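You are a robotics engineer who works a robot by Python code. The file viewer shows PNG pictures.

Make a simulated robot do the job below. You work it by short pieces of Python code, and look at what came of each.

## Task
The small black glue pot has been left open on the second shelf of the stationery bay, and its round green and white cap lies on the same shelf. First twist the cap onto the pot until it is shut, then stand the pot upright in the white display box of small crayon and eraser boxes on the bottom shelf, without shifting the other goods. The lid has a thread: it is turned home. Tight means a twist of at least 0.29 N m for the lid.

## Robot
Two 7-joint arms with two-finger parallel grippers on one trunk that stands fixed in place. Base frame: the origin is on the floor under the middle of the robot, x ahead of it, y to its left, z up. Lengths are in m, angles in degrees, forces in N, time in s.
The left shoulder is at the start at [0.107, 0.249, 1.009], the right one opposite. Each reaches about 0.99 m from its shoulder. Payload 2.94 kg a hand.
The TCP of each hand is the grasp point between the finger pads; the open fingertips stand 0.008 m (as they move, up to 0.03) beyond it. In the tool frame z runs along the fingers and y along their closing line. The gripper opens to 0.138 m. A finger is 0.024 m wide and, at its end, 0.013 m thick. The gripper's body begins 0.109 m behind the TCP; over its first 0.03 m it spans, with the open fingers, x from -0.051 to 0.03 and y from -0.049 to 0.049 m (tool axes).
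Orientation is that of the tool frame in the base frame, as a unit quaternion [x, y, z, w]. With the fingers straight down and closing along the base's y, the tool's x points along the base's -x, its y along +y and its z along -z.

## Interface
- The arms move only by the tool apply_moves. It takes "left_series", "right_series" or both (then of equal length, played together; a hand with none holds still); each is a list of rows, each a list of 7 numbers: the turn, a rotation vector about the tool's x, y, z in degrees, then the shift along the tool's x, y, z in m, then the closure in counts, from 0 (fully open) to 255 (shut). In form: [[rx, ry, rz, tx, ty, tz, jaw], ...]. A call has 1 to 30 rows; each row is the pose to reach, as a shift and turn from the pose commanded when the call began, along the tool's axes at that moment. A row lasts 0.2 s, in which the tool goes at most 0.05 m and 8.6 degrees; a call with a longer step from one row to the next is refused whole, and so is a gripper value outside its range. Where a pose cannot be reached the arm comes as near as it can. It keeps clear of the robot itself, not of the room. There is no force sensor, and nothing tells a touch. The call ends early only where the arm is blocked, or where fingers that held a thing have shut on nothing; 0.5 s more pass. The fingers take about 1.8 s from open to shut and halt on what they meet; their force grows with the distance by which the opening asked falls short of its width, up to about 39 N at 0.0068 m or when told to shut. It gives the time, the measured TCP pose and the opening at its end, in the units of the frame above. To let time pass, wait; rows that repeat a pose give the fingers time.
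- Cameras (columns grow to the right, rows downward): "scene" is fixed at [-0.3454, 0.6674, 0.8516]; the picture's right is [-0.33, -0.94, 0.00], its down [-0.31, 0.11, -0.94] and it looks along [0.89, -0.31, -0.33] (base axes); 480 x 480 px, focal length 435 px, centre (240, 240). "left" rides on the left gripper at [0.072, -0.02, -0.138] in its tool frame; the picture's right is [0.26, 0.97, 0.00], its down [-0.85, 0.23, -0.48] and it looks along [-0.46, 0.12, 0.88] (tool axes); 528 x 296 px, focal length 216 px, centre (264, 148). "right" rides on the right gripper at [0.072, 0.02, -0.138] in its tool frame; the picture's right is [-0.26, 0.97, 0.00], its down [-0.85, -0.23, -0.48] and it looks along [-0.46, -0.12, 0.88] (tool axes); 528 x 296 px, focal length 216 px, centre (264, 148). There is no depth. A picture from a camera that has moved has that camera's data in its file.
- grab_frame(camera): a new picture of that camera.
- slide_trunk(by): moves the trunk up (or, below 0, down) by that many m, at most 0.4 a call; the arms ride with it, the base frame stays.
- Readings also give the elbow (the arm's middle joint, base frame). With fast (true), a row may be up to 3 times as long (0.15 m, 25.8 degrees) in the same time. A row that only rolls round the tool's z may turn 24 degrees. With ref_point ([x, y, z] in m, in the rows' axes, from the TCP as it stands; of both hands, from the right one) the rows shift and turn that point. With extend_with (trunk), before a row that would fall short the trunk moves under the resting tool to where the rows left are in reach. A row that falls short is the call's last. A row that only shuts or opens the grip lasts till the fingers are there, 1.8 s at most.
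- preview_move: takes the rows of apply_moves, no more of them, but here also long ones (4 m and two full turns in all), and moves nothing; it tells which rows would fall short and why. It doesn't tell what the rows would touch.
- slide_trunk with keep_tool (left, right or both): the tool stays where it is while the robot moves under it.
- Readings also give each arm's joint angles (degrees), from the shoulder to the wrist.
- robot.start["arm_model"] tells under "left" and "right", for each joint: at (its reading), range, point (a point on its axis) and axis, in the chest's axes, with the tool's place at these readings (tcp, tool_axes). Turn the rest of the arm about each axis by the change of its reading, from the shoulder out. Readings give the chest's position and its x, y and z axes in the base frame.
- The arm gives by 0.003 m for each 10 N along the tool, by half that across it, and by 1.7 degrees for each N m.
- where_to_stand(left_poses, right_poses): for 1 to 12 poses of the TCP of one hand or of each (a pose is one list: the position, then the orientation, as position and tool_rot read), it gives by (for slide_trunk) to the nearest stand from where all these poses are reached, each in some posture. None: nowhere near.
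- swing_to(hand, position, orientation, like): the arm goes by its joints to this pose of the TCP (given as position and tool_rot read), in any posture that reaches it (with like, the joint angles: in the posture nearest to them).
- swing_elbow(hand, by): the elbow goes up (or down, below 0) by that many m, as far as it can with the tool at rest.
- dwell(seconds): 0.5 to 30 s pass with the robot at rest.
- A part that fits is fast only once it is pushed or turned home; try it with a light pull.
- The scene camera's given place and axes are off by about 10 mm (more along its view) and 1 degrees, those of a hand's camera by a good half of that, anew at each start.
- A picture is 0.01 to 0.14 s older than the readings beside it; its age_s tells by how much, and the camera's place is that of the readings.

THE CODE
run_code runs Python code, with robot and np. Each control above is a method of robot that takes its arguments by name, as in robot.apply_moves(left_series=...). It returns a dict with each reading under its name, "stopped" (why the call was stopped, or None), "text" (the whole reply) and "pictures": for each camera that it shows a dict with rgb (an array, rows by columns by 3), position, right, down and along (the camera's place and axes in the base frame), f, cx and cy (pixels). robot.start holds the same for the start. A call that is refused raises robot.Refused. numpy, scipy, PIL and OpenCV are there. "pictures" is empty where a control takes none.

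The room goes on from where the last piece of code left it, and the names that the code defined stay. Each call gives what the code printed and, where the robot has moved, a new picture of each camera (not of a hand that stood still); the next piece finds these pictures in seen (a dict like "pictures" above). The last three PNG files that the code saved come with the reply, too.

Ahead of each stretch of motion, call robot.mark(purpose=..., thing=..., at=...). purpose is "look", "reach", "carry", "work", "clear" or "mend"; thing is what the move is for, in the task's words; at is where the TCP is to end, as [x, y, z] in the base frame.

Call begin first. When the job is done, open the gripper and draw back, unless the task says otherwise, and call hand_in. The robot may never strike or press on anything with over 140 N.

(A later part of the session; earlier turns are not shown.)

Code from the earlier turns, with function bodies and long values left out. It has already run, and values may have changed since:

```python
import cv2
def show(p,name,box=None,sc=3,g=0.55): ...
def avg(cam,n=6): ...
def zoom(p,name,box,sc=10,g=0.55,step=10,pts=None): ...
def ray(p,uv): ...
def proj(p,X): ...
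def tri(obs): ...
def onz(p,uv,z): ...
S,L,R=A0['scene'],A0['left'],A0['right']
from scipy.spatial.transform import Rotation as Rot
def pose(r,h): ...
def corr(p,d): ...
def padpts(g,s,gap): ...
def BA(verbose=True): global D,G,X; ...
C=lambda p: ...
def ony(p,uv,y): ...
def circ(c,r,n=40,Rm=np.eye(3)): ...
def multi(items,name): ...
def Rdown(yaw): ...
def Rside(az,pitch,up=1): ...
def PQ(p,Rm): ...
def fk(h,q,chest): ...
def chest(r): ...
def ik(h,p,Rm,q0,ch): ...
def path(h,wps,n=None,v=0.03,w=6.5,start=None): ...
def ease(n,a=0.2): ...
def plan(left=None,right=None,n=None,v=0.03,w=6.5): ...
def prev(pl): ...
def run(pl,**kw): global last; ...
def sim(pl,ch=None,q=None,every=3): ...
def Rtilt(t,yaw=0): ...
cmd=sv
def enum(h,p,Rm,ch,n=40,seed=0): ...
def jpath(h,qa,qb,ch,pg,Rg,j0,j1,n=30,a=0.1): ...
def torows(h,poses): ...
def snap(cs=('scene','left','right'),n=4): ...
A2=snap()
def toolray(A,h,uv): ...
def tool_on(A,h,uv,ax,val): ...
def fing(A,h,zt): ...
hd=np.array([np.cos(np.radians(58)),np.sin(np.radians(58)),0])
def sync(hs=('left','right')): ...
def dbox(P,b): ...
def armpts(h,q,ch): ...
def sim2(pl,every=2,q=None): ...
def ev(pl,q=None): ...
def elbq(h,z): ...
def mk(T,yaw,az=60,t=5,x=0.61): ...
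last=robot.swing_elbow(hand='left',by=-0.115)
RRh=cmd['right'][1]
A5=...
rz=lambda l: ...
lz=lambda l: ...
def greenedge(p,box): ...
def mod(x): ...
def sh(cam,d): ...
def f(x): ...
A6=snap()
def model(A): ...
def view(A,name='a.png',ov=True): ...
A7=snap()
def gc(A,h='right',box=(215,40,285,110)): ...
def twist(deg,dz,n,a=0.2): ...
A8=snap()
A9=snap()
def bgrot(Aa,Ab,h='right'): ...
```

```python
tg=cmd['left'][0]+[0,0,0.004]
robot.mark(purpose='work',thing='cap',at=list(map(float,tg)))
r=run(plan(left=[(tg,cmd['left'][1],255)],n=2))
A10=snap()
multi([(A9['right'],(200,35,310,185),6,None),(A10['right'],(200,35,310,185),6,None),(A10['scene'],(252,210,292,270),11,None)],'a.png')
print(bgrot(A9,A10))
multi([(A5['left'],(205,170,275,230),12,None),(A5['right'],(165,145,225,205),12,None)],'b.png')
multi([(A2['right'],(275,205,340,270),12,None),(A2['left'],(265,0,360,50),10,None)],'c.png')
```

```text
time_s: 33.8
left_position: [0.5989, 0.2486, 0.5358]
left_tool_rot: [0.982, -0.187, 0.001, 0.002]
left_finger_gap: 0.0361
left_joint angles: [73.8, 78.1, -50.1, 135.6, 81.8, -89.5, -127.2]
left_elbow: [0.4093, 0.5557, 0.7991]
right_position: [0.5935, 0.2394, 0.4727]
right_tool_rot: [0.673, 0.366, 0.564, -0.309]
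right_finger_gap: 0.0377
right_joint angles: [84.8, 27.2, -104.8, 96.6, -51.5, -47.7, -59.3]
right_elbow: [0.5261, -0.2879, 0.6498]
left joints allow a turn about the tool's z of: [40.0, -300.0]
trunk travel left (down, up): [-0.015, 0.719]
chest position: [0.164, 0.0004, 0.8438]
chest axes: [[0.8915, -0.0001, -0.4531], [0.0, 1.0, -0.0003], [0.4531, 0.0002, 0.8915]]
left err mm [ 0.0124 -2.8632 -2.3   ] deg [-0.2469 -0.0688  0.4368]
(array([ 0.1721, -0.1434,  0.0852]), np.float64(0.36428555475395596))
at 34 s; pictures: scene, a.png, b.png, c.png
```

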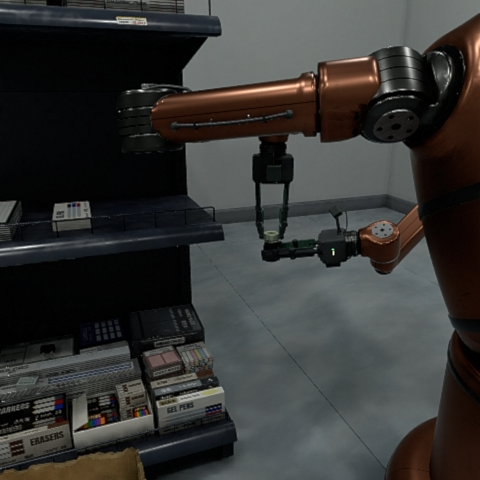

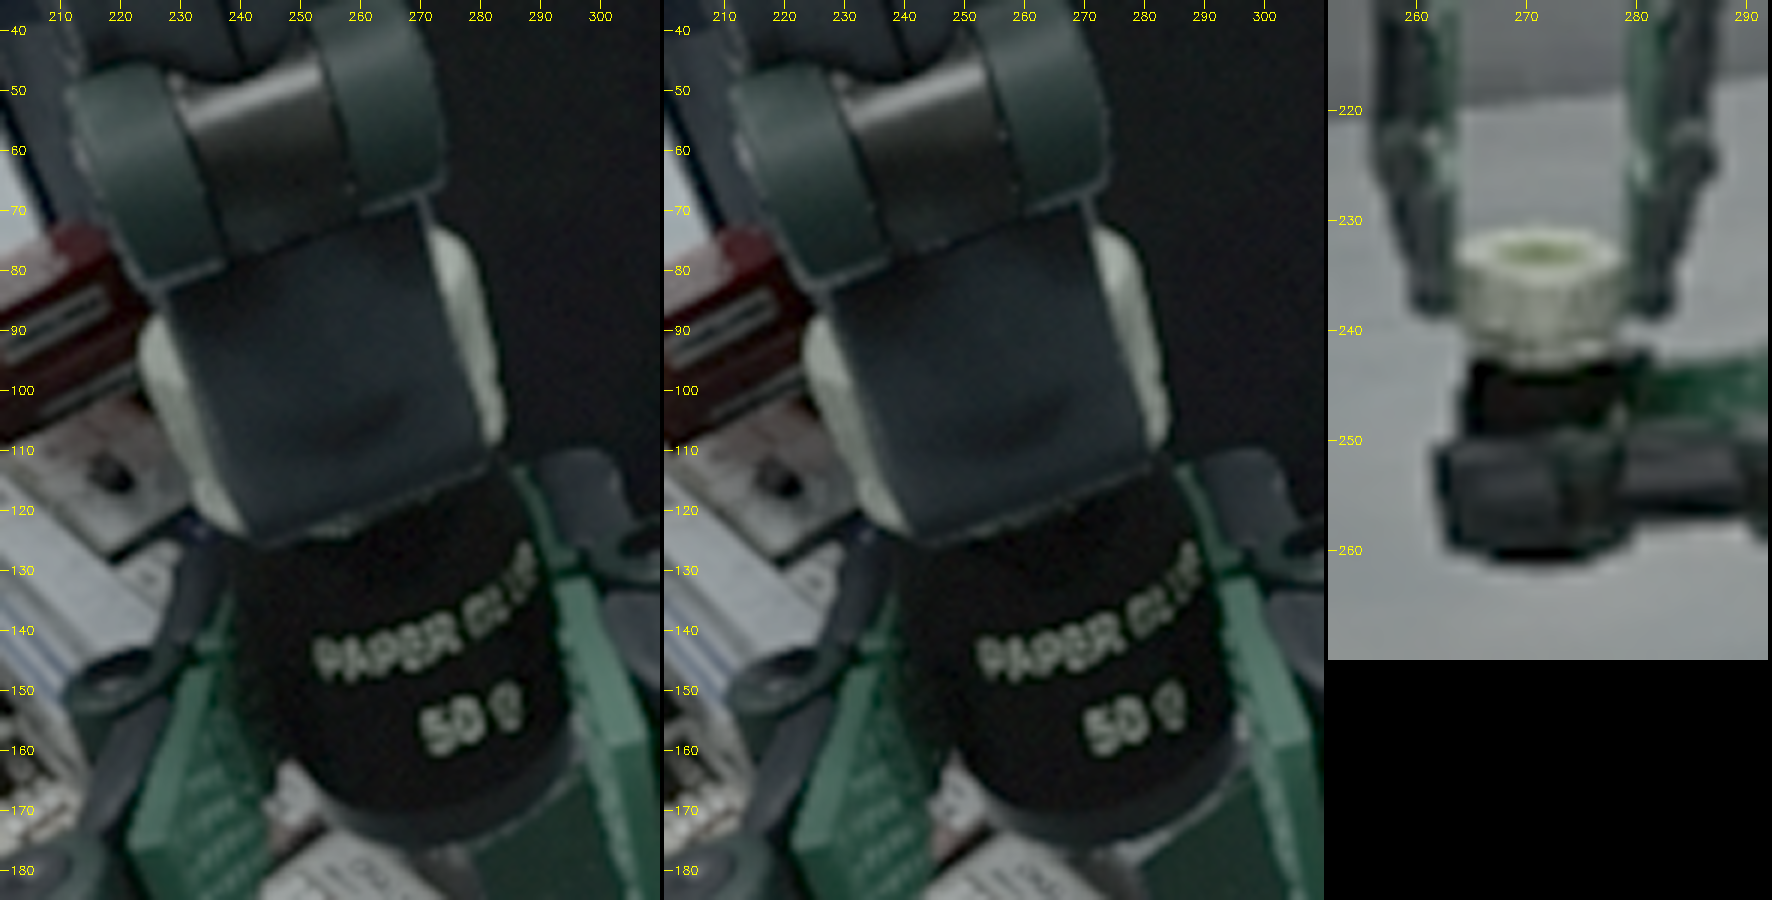

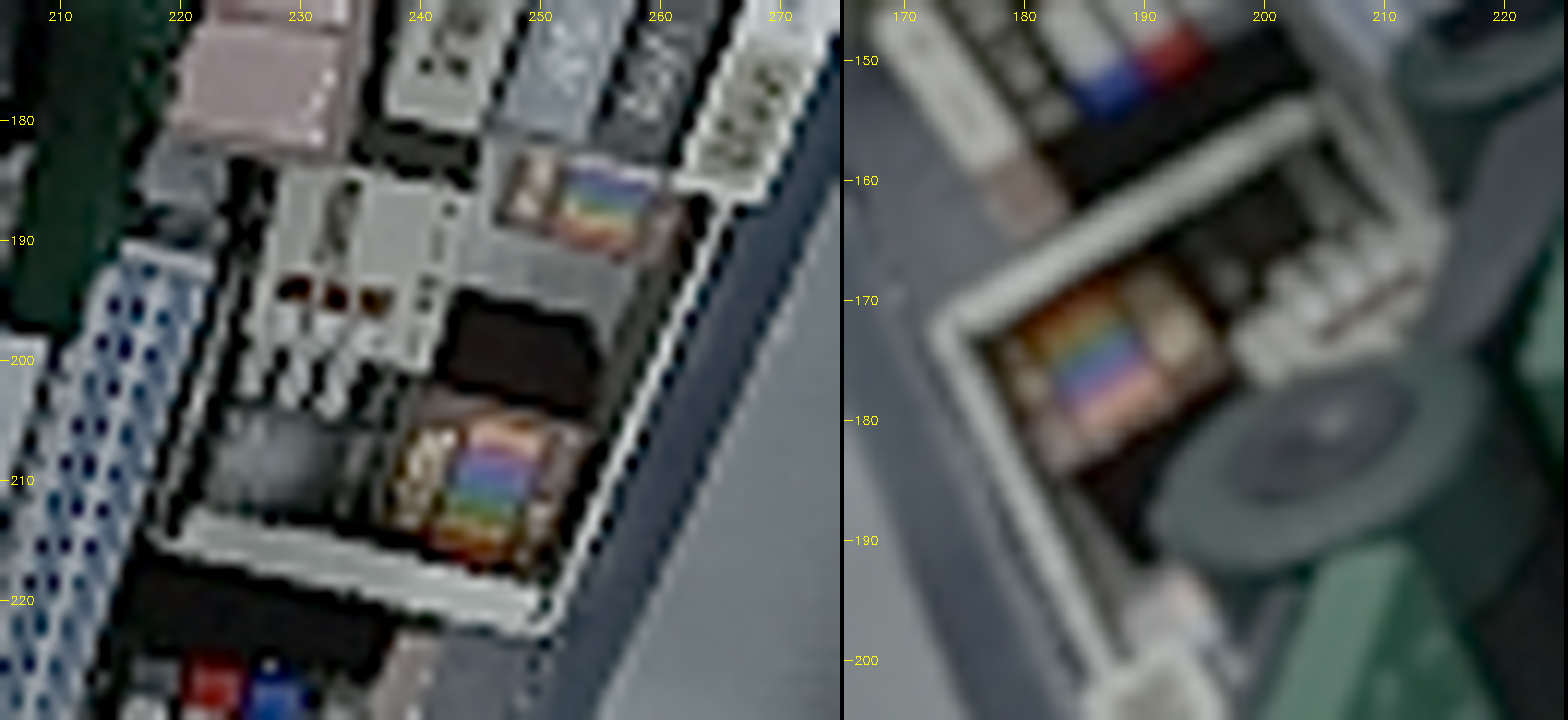

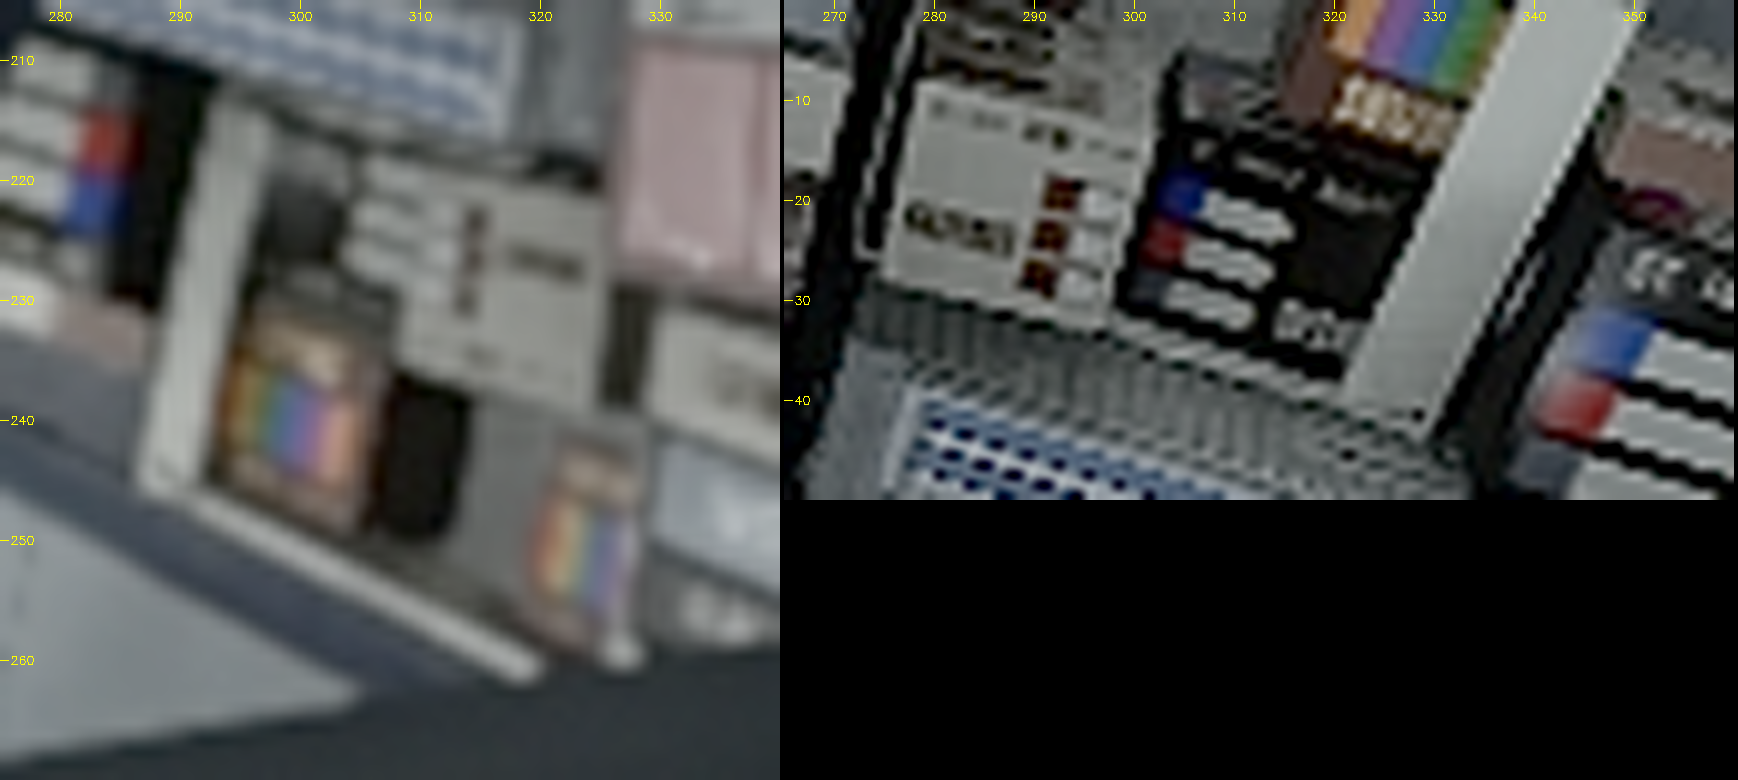

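```python
A5L,A5R,A2L,A2R,L0,S0=[C(p) for p in(A5['left'],A5['right'],A2['left'],A2['right'],L,S)]
B={'c2 top front':[(A5L,(254.5,205)),(A2R,(305,249)),(A5R,(183,184.5)),(L0,(304.5,77.5))],
'c2 top back':[(A5L,(239.5,202.5)),(A2L,(314,11)),(L0,(301.3,89))],
'c2 bot front':[(A5L,(254,196.5)),(A2R,(312.5,250.5)),(A5R,(190.5,192))],
'c1 top front':[(A5L,(259.3,192.3)),(A2R,(318.7,257)),(L0,(293,73.5))],
'c1 top back':[(A5L,(246,189)),(A2R,(321.5,241)),(L0,(289.5,85.5)),(S0,(133,409))],
'eraser':[(A5L,(240.7,201.3)),(A2R,(308,235.5)),(A2L,(302.3,12.5)),(S0,(118,397.5))],
'box fl':[(A5L,(250.5,223)),(A2R,(286.3,246)),(A5R,(172,172)),(L0,(325.7,81.7)),(S0,(72.5,432.5))],
'railpost':[(S0,(228,420)),(L0,(240.3,51.3))]}
for k,o in B.items(): print(k,*tri(o))
yy=tri(B['c2 top front'])[0][1]
print([ony(p,uv,yy) for p,uv in B['c2 bot front']])
yaw0=93-295
pR1=cmd['right'][0]
def carry(n=30):
    return plan(left=[([0.56,0.27,0.42],Rdown(yaw0+45),255),([0.45,0.31,0.30],Rdown(yaw0+100),255),([0.40,0.47,0.295],Rtilt(5,yaw0+155),255),([0.44,0.645,0.295],Rtilt(15,0),255)],n=n)
pl=carry(); q=sim2(pl); r=prev(pl)
```

```text
c2 top front [0.4891 0.6663 0.1664] [[1.0, -0.3], [0.4, 0.6], [0.1, -0.4], [0.3, 1.1]]
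c2 top back [0.5355 0.673  0.163 ] [[1.8, -0.5], [-0.7, -0.4], [0.7, 1.8]]
c2 bot front [0.4906 0.6745 0.1204] [[0.9, 0.4], [0.6, -1.3], [-0.5, 0.0]]
c1 top front [0.4865 0.6201 0.1554] [[1.3, -0.1], [-0.1, -1.0], [0.1, 0.4]]
c1 top back [0.5318 0.6202 0.1544] [[1.1, -0.5], [0.0, -0.3], [-0.3, 0.1], [-1.4, -0.5]]
eraser [0.5389 0.6467 0.188 ] [[1.1, -0.1], [0.3, -0.8], [0.6, 0.2], [0.1, -0.4]]
box fl [0.4774 0.7459 0.172 ] [[1.2, 0.2], [0.8, -0.9], [0.0, -0.5], [0.4, 0.0], [0.2, -0.1]]
railpost [0.4687 0.4076 0.1101] [[-0.2, 0.0], [-0.1, -0.1]]
[array([0.4958, 0.6663, 0.1292]), array([0.4885, 0.6663, 0.1321]), array([0.4926, 0.6663, 0.1261])]
left 0 [0.599 0.252 0.536] [  74.   78.  -50.  136.   82.  -90. -127.] e0.0 elb [0.41 0.56 0.8 ] upper f0.150 w0.212 mid f0.180 w0.232
left 2 [0.596 0.253 0.52 ] [  72.   78.  -51.  136.   79.  -88. -122.] e0.0 elb [0.41 0.56 0.79] upper f0.163 w0.222 mid f0.167 w0.219
left 4 [0.588 0.257 0.49 ] [  68.   77.  -52.  135.   75.  -86. -111.] e0.0 elb [0.4  0.56 0.78] upper f0.187 w0.244 mid f0.143 w0.194
left 6 [0.573 0.264 0.447] [ 62.  76. -54. 135.  68. -84. -95.] e0.0 elb [0.38 0.57 0.76] upper f0.221 w0.276 mid f0.111 w0.162
left 8 [0.552 0.273 0.405] [ 55.  75. -55. 135.  60. -81. -78.] e0.0 elb [0.36 0.57 0.73] upper f0.257 w0.309 mid f0.085 w0.135
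left 10 [0.517 0.283 0.358] [ 46.  74. -55. 135.  51. -78. -61.] e0.0 elb [0.33 0.57 0.71] upper f0.303 w0.350 mid f0.085 w0.117
left 12 [0.477 0.295 0.317] [ 36.  72. -55. 134.  42. -75. -45.] e0.0 elb [0.29 0.58 0.69] upper f0.346 w0.386 mid f0.117 w0.107
left 14 [0.448 0.312 0.3  ] [ 28.  72. -52. 134.  38. -73. -30.] e0.0 elb [0.26 0.59 0.68] upper f0.370 w0.401 mid f0.142 w0.101
left 16 [0.427 0.348 0.297] [ 17.  76. -45. 135.  34. -66. -16.] e0.0 elb [0.22 0.6  0.71] upper f0.377 w0.402 mid f0.156 w0.092
left 18 [0.409 0.402 0.296] [  5.  81. -37. 133.  33. -57.  -3.] e0.0 elb [0.19 0.62 0.75] upper f0.375 w0.406 mid f0.163 w0.103
left 20 [0.4   0.461 0.295] [ -7.  85. -27. 129.  35. -47.   9.] e0.0 elb [0.17 0.62 0.79] upper f0.373 w0.412 mid f0.174 w0.118
left 22 [0.404 0.518 0.295] [-17.  85. -16. 123.  39. -38.  18.] e0.0 elb [0.14 0.62 0.81] upper f0.377 w0.416 mid f0.179 w0.129
left 24 [0.416 0.577 0.295] [-22.  84.  -9. 116.  46. -31.  23.] e0.0 elb [0.13 0.62 0.81] upper f0.381 w0.420 mid f0.173 w0.131
left 26 [0.43  0.62  0.295] [-22.  83.  -7. 110.  54. -28.  25.] e0.0 elb [0.13 0.62 0.81] upper f0.380 w0.421 mid f0.161 w0.128
left 28 [0.439 0.642 0.295] [-20.  83.  -7. 106.  58. -26.  25.] e0.0 elb [0.13 0.62 0.81] upper f0.377 w0.421 mid f0.152 w0.124
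left 29 [0.44  0.645 0.295] [-20.  83.  -7. 106.  59. -26.  25.] e0.0 elb [0.13 0.62 0.81] upper f0.377 w0.421 mid f0.151 w0.123
every row is in reach
at 34 s; pictures: scene
```

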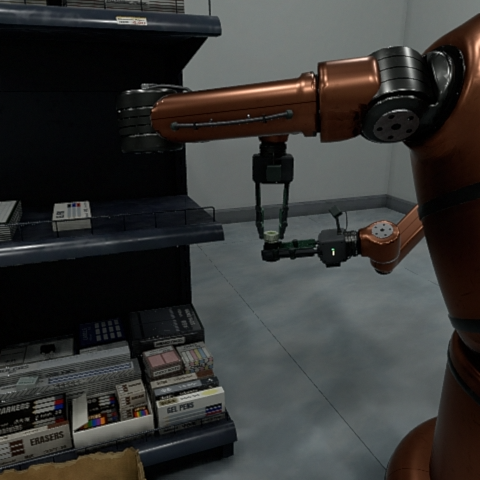

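```python
pe=np.array([0.57,0.03,0.48])
robot.mark(purpose='clear',thing='glue pot',at=list(map(float,pe)))
st=[pR1,RRh,130]; fpath,_=path('right',[(pR1-0.075*hd,RRh,100),(pe,RRh,60)],start=st)
pl={'right':[tuple(st)]+[fpath(s) for s in ease(10)]}
r=prev(pl)
if 'every row' in r['text']:
    r=run(pl)
    A11=snap()
    pL,RL=pose(last,'left')
    def potmodel(p,Rm): return np.vstack([circ(p+Rm@[0.0007,0,z],rr,Rm=Rm) for z,rr in((0.0177,0.0183),(0.0867,0.019))])
    M=potmodel(pL,RL); u=proj(C(A11['right']),pL-[0,0,0.05])[0].astype(int)
    multi([(A11['right'],(u[0]-45,max(0,u[1]-45),u[0]+45,u[1]+45),9,M),(A11['scene'],(252,210,292,270),13,M)],'a.png')
```

```text
every row is in reach
time_s: 37.1
left_position: [0.5988, 0.2491, 0.5369]
left_tool_rot: [0.981, -0.192, 0.0, -0.003]
left_finger_gap: 0.0361
left_joint angles: [74.1, 78.0, -50.1, 135.6, 81.7, -90.1, -127.6]
left_elbow: [0.4126, 0.5546, 0.8003]
right_position: [0.571, 0.0289, 0.4804]
right_tool_rot: [0.67, 0.372, 0.562, -0.312]
right_finger_gap: 0.1042
right_joint angles: [82.8, 57.7, -111.5, 113.7, -76.3, -45.9, -42.6]
right_elbow: [0.4827, -0.4678, 0.7203]
right joints allow a turn about the tool's z of: [220.0, -140.0]
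trunk travel left (down, up): [-0.015, 0.719]
chest position: [0.1641, 0.0003, 0.8436]
chest axes: [[0.8913, 0.0, -0.4534], [0.0, 1.0, -0.0001], [0.4534, 0.0001, 0.8913]]
right err mm [ 1.  -1.1  0.4] deg [-0.0195  0.0089  0.0779]
at 37 s; pictures: scene, right, a.png
```

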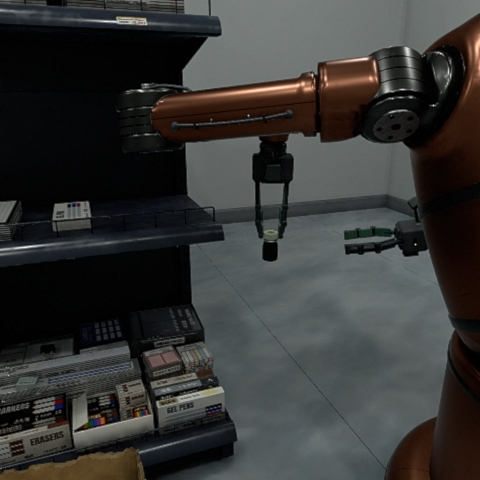

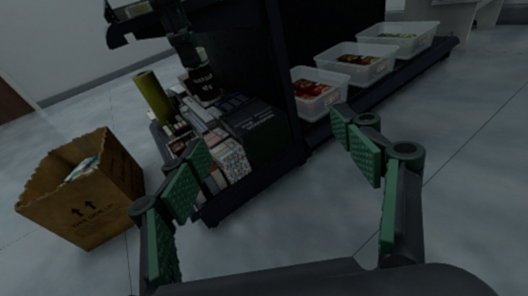

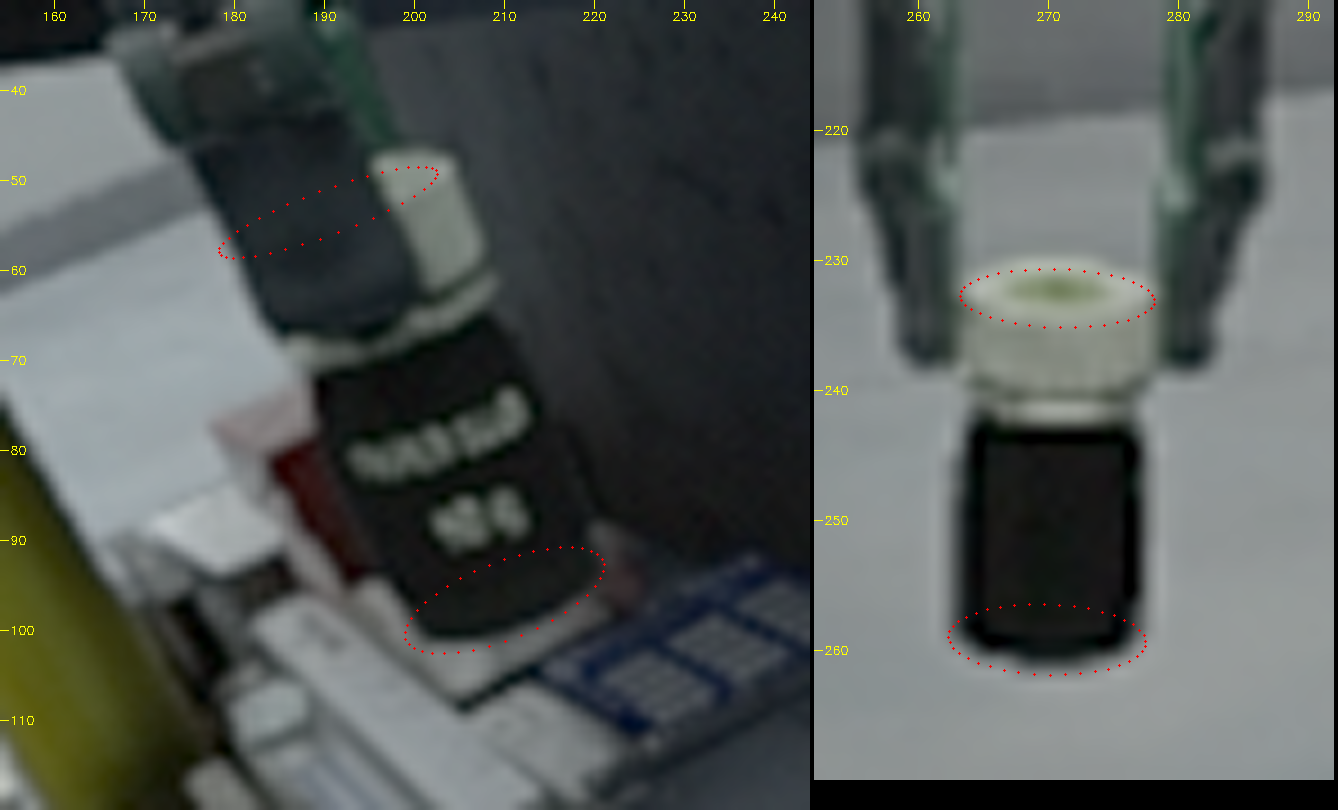

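```python
cmd['left']=[pL,cmd['left'][1],255]
def atbot(b,t,yaw=0): Rm=Rtilt(t,yaw); return (np.array(b)-0.086*Rm[:,2],Rm,255)
pl=plan(left=[([0.555,0.255,0.42],Rdown(yaw0+45),255),([0.445,0.30,0.305],Rdown(yaw0+100),255),([0.40,0.46,0.298],Rtilt(5,yaw0+150),255),([0.435,0.60,0.295],Rtilt(13,yaw0+190),255),atbot([0.503,0.644,0.198],16)],n=30)
rs=Rot.from_matrix([cmd['left'][1]]+[x[1] for x in pl['left']]); mx=np.degrees((rs[:-1].inv()*rs[1:]).magnitude()).max(); print(mx)
if mx>8.5:
    fpath,_=path('left',[([0.555,0.255,0.42],Rdown(yaw0+45),255),([0.445,0.30,0.305],Rdown(yaw0+100),255),([0.40,0.46,0.298],Rtilt(5,yaw0+150),255),([0.435,0.60,0.295],Rtilt(13,yaw0+190),255),atbot([0.503,0.644,0.198],16)])
    pl={'left':[fpath(s) for s in ease(30,0.14)]}
q=sim2(pl); r=prev(pl)
if 'every row' in r['text']:
    robot.mark(purpose='carry',thing='glue pot',at=[0.509,0.644,0.2])
    r=run(pl)
    A12=snap()
    M=potmodel(*pose(last,'left'))
    zoom(A12['left'],'a.png',(170,10,350,150),sc=8,pts=proj(C(A12['left']),M))
    zoom(A12['scene'],'b.png',(55,340,175,460),sc=9,pts=proj(C(A12['scene']),M))
```

```text
8.53636139183869
left 0 [0.598 0.249 0.534] [  74.   78.  -50.  136.   81.  -90. -127.] e0.0 elb [0.41 0.56 0.8 ] upper f0.153 w0.215 mid f0.177 w0.232
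left 2 [0.594 0.249 0.513] [  71.   77.  -51.  136.   78.  -88. -119.] e0.0 elb [0.41 0.56 0.79] upper f0.170 w0.230 mid f0.160 w0.216
left 4 [0.581 0.251 0.474] [  66.   76.  -53.  136.   72.  -86. -104.] e0.0 elb [0.4  0.56 0.76] upper f0.202 w0.260 mid f0.129 w0.189
left 6 [0.563 0.254 0.434] [ 60.  74. -54. 136.  65. -84. -88.] e0.0 elb [0.38 0.56 0.74] upper f0.237 w0.292 mid f0.100 w0.165
left 8 [0.539 0.258 0.395] [ 53.  73. -55. 136.  57. -82. -72.] e0.0 elb [0.36 0.56 0.72] upper f0.274 w0.325 mid f0.084 w0.146
left 10 [0.504 0.268 0.353] [ 44.  71. -56. 136.  48. -80. -57.] e0.0 elb [0.33 0.57 0.69] upper f0.317 w0.360 mid f0.095 w0.132
left 12 [0.468 0.284 0.318] [ 35.  71. -55. 135.  41. -77. -42.] e0.0 elb [0.29 0.58 0.68] upper f0.354 w0.388 mid f0.127 w0.120
left 14 [0.442 0.304 0.304] [ 27.  72. -52. 136.  36. -74. -28.] e0.0 elb [0.26 0.59 0.68] upper f0.374 w0.399 mid f0.150 w0.111
left 16 [0.422 0.344 0.301] [ 17.  76. -45. 136.  34. -67. -16.] e0.0 elb [0.22 0.6  0.71] upper f0.378 w0.399 mid f0.163 w0.099
left 18 [0.407 0.401 0.299] [  4.  82. -37. 134.  33. -56.  -3.] e0.0 elb [0.19 0.62 0.76] upper f0.374 w0.403 mid f0.167 w0.106
left 20 [0.4   0.459 0.298] [ -7.  86. -27. 129.  34. -47.   8.] e0.0 elb [0.17 0.62 0.79] upper f0.370 w0.409 mid f0.176 w0.119
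left 22 [0.406 0.514 0.297] [-17.  86. -17. 123.  37. -38.  16.] e0.0 elb [0.15 0.62 0.81] upper f0.373 w0.414 mid f0.179 w0.127
left 24 [0.422 0.569 0.296] [-20.  84. -11. 116.  44. -32.  21.] e0.0 elb [0.14 0.62 0.81] upper f0.377 w0.416 mid f0.168 w0.125
left 26 [0.448 0.617 0.292] [-17.  83. -10. 109.  53. -29.  24.] e0.0 elb [0.14 0.62 0.8 ] upper f0.378 w0.420 mid f0.145 w0.112
left 28 [0.476 0.641 0.282] [-10.  81. -12. 103.  60. -30.  23.] e0.0 elb [0.15 0.62 0.78] upper f0.376 w0.426 mid f0.119 w0.093
left 29 [0.479 0.644 0.281] [ -9.  81. -13. 102.  60. -30.  22.] e0.0 elb [0.15 0.62 0.77] upper f0.376 w0.427 mid f0.115 w0.090
every row is in reach
time_s: 43.5
left_position: [0.4837, 0.6474, 0.282]
left_tool_rot: [0.003, 0.99, 0.003, 0.14]
left_finger_gap: 0.0361
left_joint angles: [-6.5, 86.9, -21.2, 101.6, 58.4, -23.1, 29.4]
left_elbow: [0.175, 0.6231, 0.8006]
right_position: [0.5711, 0.0292, 0.4805]
right_tool_rot: [0.67, 0.372, 0.563, -0.311]
right_finger_gap: 0.1042
right_joint angles: [82.8, 57.7, -111.5, 113.8, -76.2, -45.9, -42.8]
right_elbow: [0.4827, -0.4678, 0.7203]
left joints allow a turn about the tool's z of: [330.0, -290.0]
trunk travel left (down, up): [-0.015, 0.719]
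chest position: [0.164, 0.0011, 0.8429]
chest axes: [[0.8909, -0.0001, -0.4541], [0.0, 1.0, -0.0003], [0.4541, 0.0003, 0.8909]]
left err mm [4.4048 3.4    1.3315] deg [ 0.3883 -0.0981 -0.2926]
at 43 s; pictures: scene, left, a.png, b.png
```

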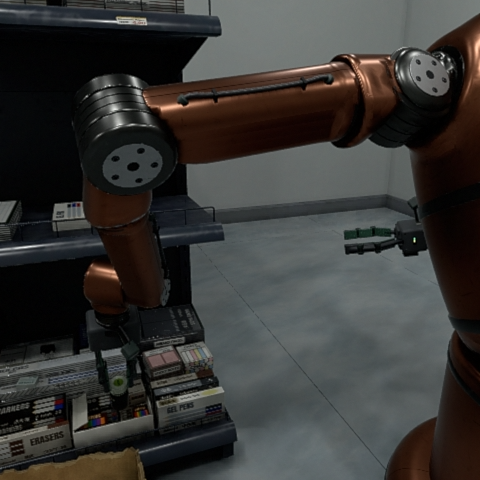

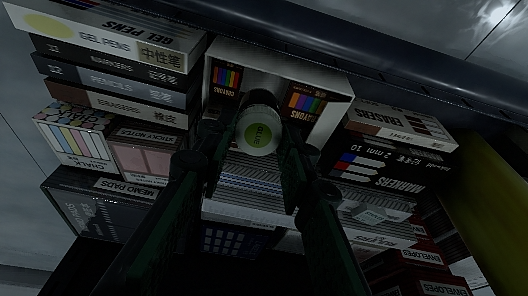

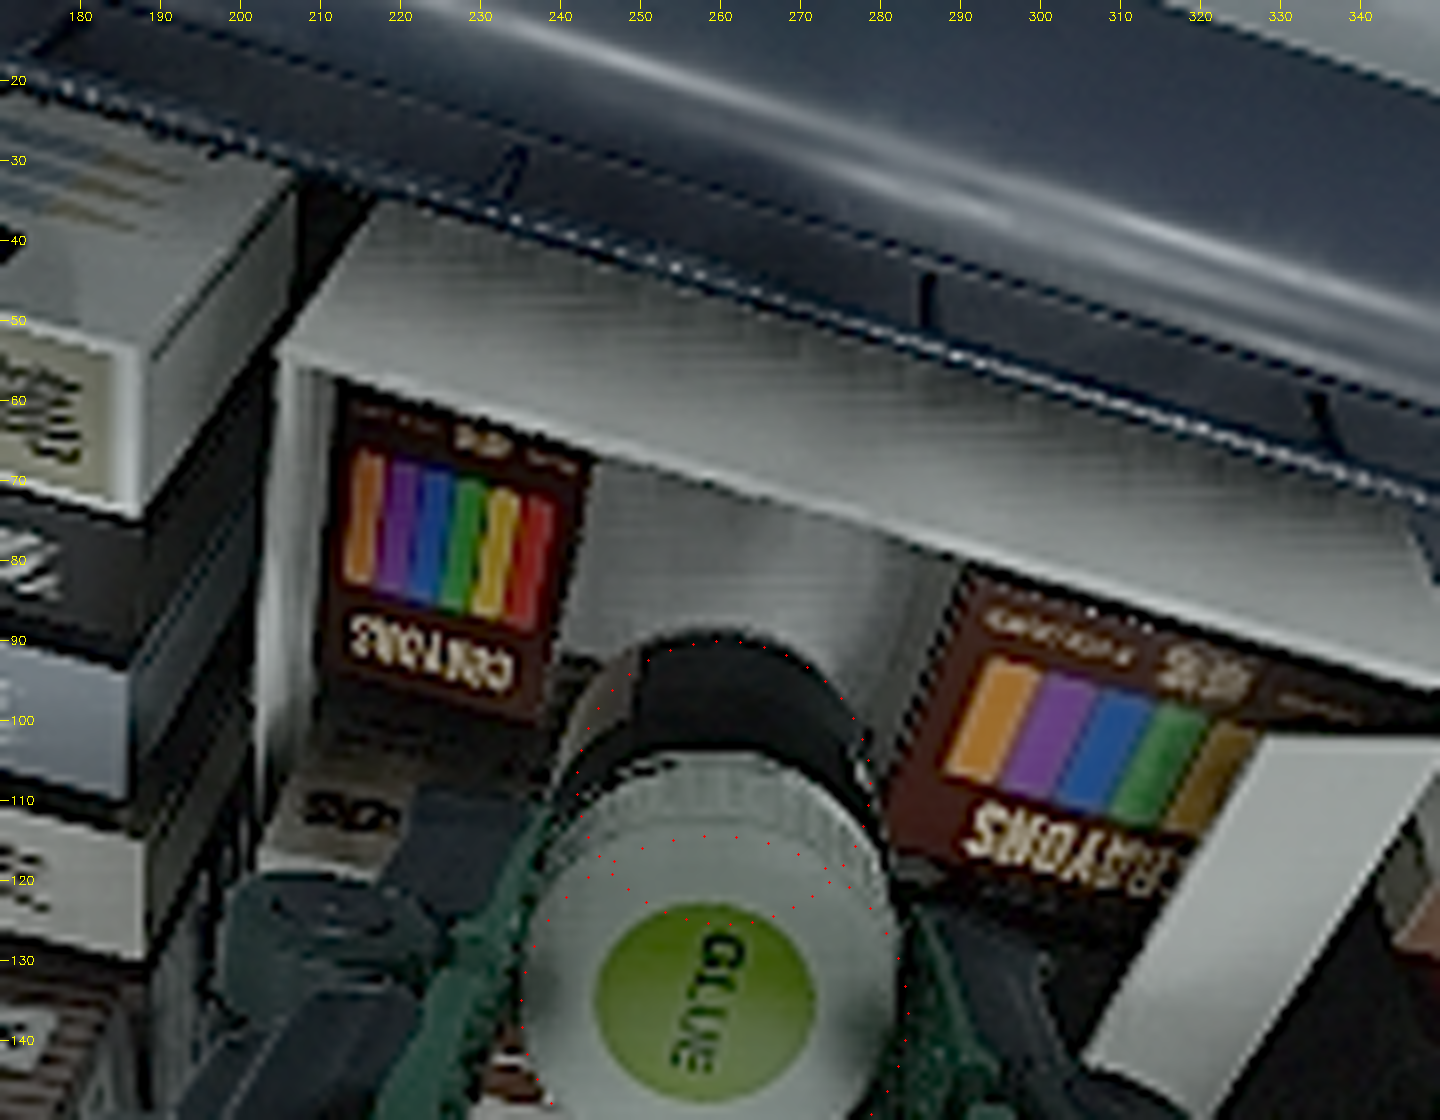

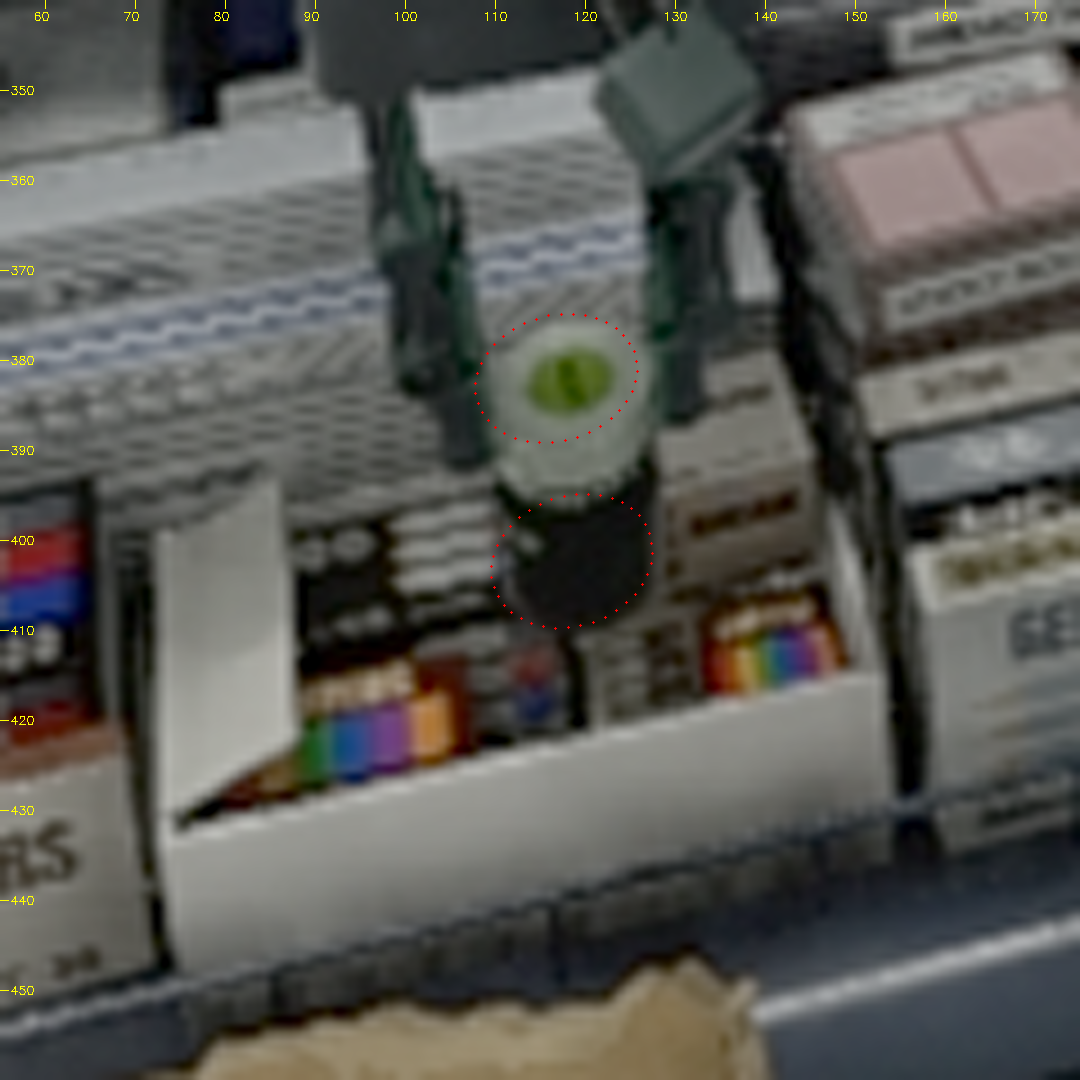

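```python
Lx=C(A12['left'])
B2={'box fr':[(Lx,(204.3,53.3)),(S0,(153,414.3)),(L0,(283,68.5))],
'gel fl':[(Lx,(187.5,54.3)),(S0,(157.5,408.5)),(L0,(281.3,68)),(C(R),(403.3,3.5))],
'c1 top back':B['c1 top back']+[(Lx,(237,100.7))],
'c2 top front':B['c2 top front']+[(Lx,(291.7,81.5))],
'c2 top back':B['c2 top back']+[(Lx,(280,116.5)),(S0,(106,413))],
'post':[(Lx,(235.3,28)),(S0,(146.5,441))]}
for k,o in B2.items(): print(k,*tri(o))
for n_,uv,z in [('c1',(237,100.7),.156),('c1',(244,67.5),.156),('c2',(291.5,82),.165),('c2',(280.7,114),.165),('rim',(244,67),.171),('rim',(290,80),.171),('boxfr',(204.3,53.3),.171),('floor',(241,91.5),.115),('floor',(241,91.5),.125),('post',(235.3,28),.11),('post',(286,44),.11),('post',(334.3,59),.11)]:
    print(n_,onz(Lx,uv,z))
pL,RL=pose(last,'left')
print('cap top',tri([(Lx,(258.2,135.2)),(C(A12['scene']),(118.3,382.3))]),pL+RL@[0.0007,0,0.0177])
M=potmodel(pL,RL); u=proj(C(A12['right']),pL-[0,0,0.08])[0].astype(int)
zoom(A12['right'],'a.png',(u[0]-45,max(0,u[1]-45),u[0]+45,u[1]+45),sc=10,pts=proj(C(A12['right']),M))
```

```text
box fr [0.4787 0.5782 0.1681] [[-1.5, -2.1], [0.3, 0.1], [0.4, 0.7]]
gel fl [0.4753 0.5683 0.1852] [[-0.1, -3.0], [0.0, -0.5], [0.2, 0.2], [-0.1, 0.4]]
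c1 top back [0.5321 0.6202 0.1548] [[1.0, -0.4], [-0.1, -0.5], [-0.3, 0.2], [-1.5, -0.7], [-0.2, -1.4]]
c2 top front [0.4882 0.6717 0.161 ] [[0.8, -0.3], [0.3, 0.4], [0.2, -0.1], [1.5, 1.0], [-3.8, -0.1]]
c2 top back [0.5362 0.676  0.1579] [[1.6, -1.0], [0.2, -0.6], [1.2, 1.9], [-1.4, -2.0], [0.2, -1.2]]
post [0.4665 0.5994 0.1115] [[-0.6, -0.1], [-0.3, 0.2]]
c1 [0.5333 0.6209 0.156 ]
c1 [0.4891 0.621  0.156 ]
c2 [0.4859 0.675  0.165 ]
c2 [0.5298 0.6769 0.165 ]
rim [0.4815 0.6216 0.171 ]
rim [0.4813 0.6715 0.171 ]
boxfr [0.4791 0.5805 0.171 ]
floor [0.5439 0.622  0.115 ]
floor [0.5379 0.6223 0.125 ]
post [0.467  0.5999 0.11  ]
post [0.4673 0.6627 0.11  ]
post [0.4674 0.7263 0.11  ]
cap top (array([0.4851, 0.6454, 0.2653]), [[-0.8, -0.6], [-0.3, -0.1]]) [0.4879 0.6475 0.2648]
at 43 s; pictures: a.png
```

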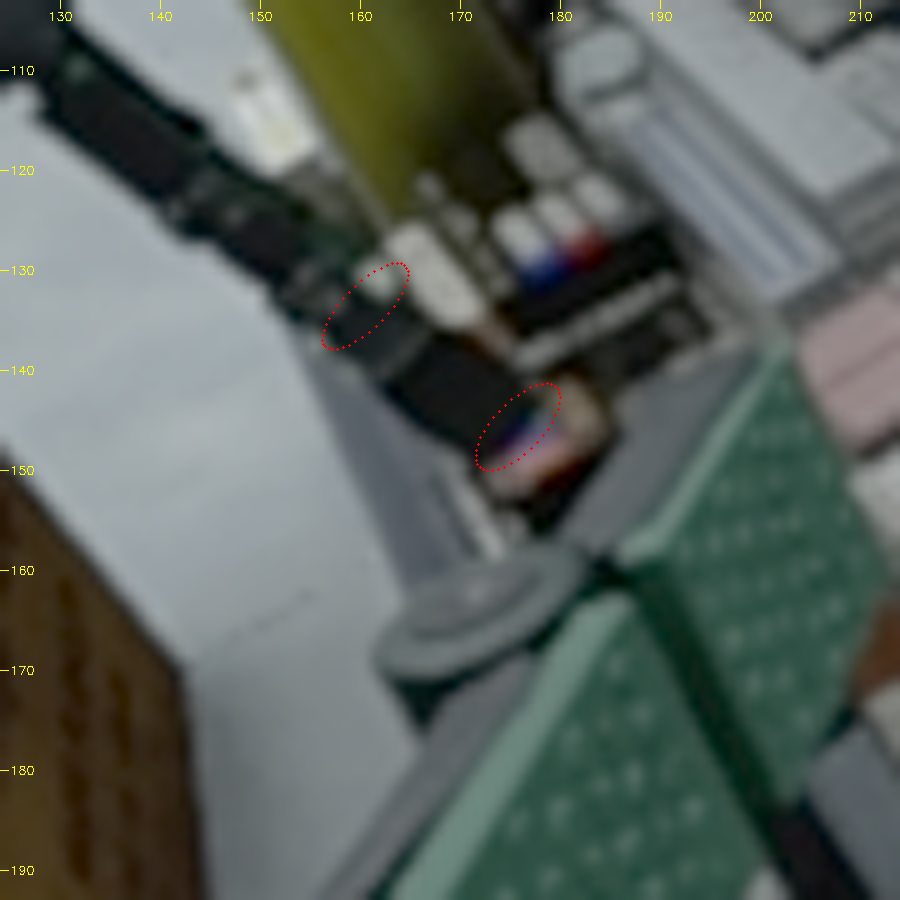

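```python
sync(['left'])
gx,gy=0.5105,0.648
wp=[atbot([gx+0.001,gy,0.165],14),atbot([gx+0.001,gy,0.143],8),atbot([gx,gy,0.126],0)]
pl=plan(left=wp,n=10)
q=sim2(pl,every=1)
for ez in (0.7,0.62):
    print(ez,ev(pl,{'left':elbq('left',ez)}))
```

```text
left 0 [0.484 0.647 0.279] [ -5.  86. -22. 101.  59. -24.  28.] e0.0 elb [0.18 0.62 0.79] upper f0.352 w0.428 mid f0.117 w0.085
left 1 [0.486 0.648 0.269] [ -2.  85. -24.  99.  60. -25.  27.] e0.0 elb [0.18 0.62 0.78] upper f0.357 w0.436 mid f0.114 w0.084
left 2 [0.488 0.648 0.257] [  1.  83. -26.  97.  62. -26.  24.] e0.0 elb [0.18 0.62 0.77] upper f0.363 w0.446 mid f0.110 w0.083
left 3 [0.491 0.648 0.246] [  4.  82. -28.  96.  64. -28.  22.] e0.0 elb [0.19 0.62 0.76] upper f0.366 w0.454 mid f0.104 w0.081
left 4 [0.495 0.648 0.236] [  8.  81. -30.  93.  67. -32.  19.] e0.0 elb [0.2  0.61 0.75] upper f0.366 w0.459 mid f0.092 w0.075
left 5 [0.499 0.648 0.228] [ 12.  79. -31.  91.  69. -37.  16.] e0.0 elb [0.21 0.61 0.73] upper f0.365 w0.463 mid f0.082 w0.071
left 6 [0.503 0.648 0.222] [ 16.  78. -33.  88.  71. -41.  14.] e0.0 elb [0.22 0.61 0.72] upper f0.365 w0.467 mid f0.073 w0.070
left 7 [0.507 0.648 0.216] [ 19.  76. -34.  86.  73. -45.  12.] e0.0 elb [0.23 0.6  0.71] upper f0.365 w0.472 mid f0.064 w0.072
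left 8 [0.51  0.648 0.213] [ 22.  75. -35.  83.  74. -48.  11.] e0.0 elb [0.24 0.6  0.71] upper f0.365 w0.475 mid f0.057 w0.075
left 9 [0.51  0.648 0.212] [ 23.  75. -35.  83.  74. -49.  10.] e0.0 elb [0.24 0.6  0.7 ] upper f0.365 w0.475 mid f0.055 w0.076
0.7  l clr 0.063 elbclr 0.198 e0.0 j4 101 q[ 16.  63. -14.  81.  63. -62.   4.] elb[0.21 0.57 0.64]
0.62  l clr 0.067 elbclr 0.206 e0.0 j4 100 q[ 16.  52.   1.  80.  52. -73.  -4.] elb[0.19 0.54 0.59]
at 43 s; pictures: none, as the robot has not moved
```

```python
wp=[atbot([gx+0.0015,gy,0.165],14),atbot([gx+0.002,gy,0.143],10),atbot([gx+0.001,gy,0.127],5),atbot([gx,gy,0.118],0)]
pl=plan(left=wp,n=13); print(ev(pl))
robot.mark(purpose='carry',thing='glue pot',at=[gx,gy,0.199])
r=run(pl)
A13=snap()
M=potmodel(*pose(last,'left'))
zoom(A13['left'],'a.png',(160,20,370,170),sc=7)
zoom(A13['scene'],'b.png',(55,350,175,470),sc=9,pts=proj(C(A13['scene']),M))
show(A13['right'],'c.png',box=(60,0,260,200),sc=5)
```

```text
l clr 0.061 elbclr 0.171 e0.0 j4 101 q[ 23.  74. -36.  81.  74. -48.  10.] elb[0.25 0.6  0.7 ]
time_s: 46.4
left_position: [0.5087, 0.6482, 0.2053]
left_tool_rot: [-0.001, 1.0, -0.003, 0.001]
left_finger_gap: 0.0361
left_joint angles: [23.2, 74.5, -36.6, 81.6, 74.6, -47.9, 9.4]
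left_elbow: [0.2439, 0.5941, 0.6995]
right_position: [0.571, 0.0292, 0.4804]
right_tool_rot: [0.67, 0.372, 0.563, -0.311]
right_finger_gap: 0.1042
right_joint angles: [82.8, 57.7, -111.5, 113.8, -76.2, -45.9, -42.8]
right_elbow: [0.4827, -0.4678, 0.7203]
left joints allow a turn about the tool's z of: [180.0, -250.0]
trunk travel left (down, up): [-0.015, 0.719]
chest position: [0.1641, 0.001, 0.8429]
chest axes: [[0.8909, -0.0001, -0.4542], [0.0, 1.0, -0.0003], [0.4542, 0.0003, 0.8909]]
left err mm [-1.8  0.2  1.3] deg [-0.3438 -0.1146  0.1146]
at 46 s; pictures: scene, left, a.png, b.png, c.png
```

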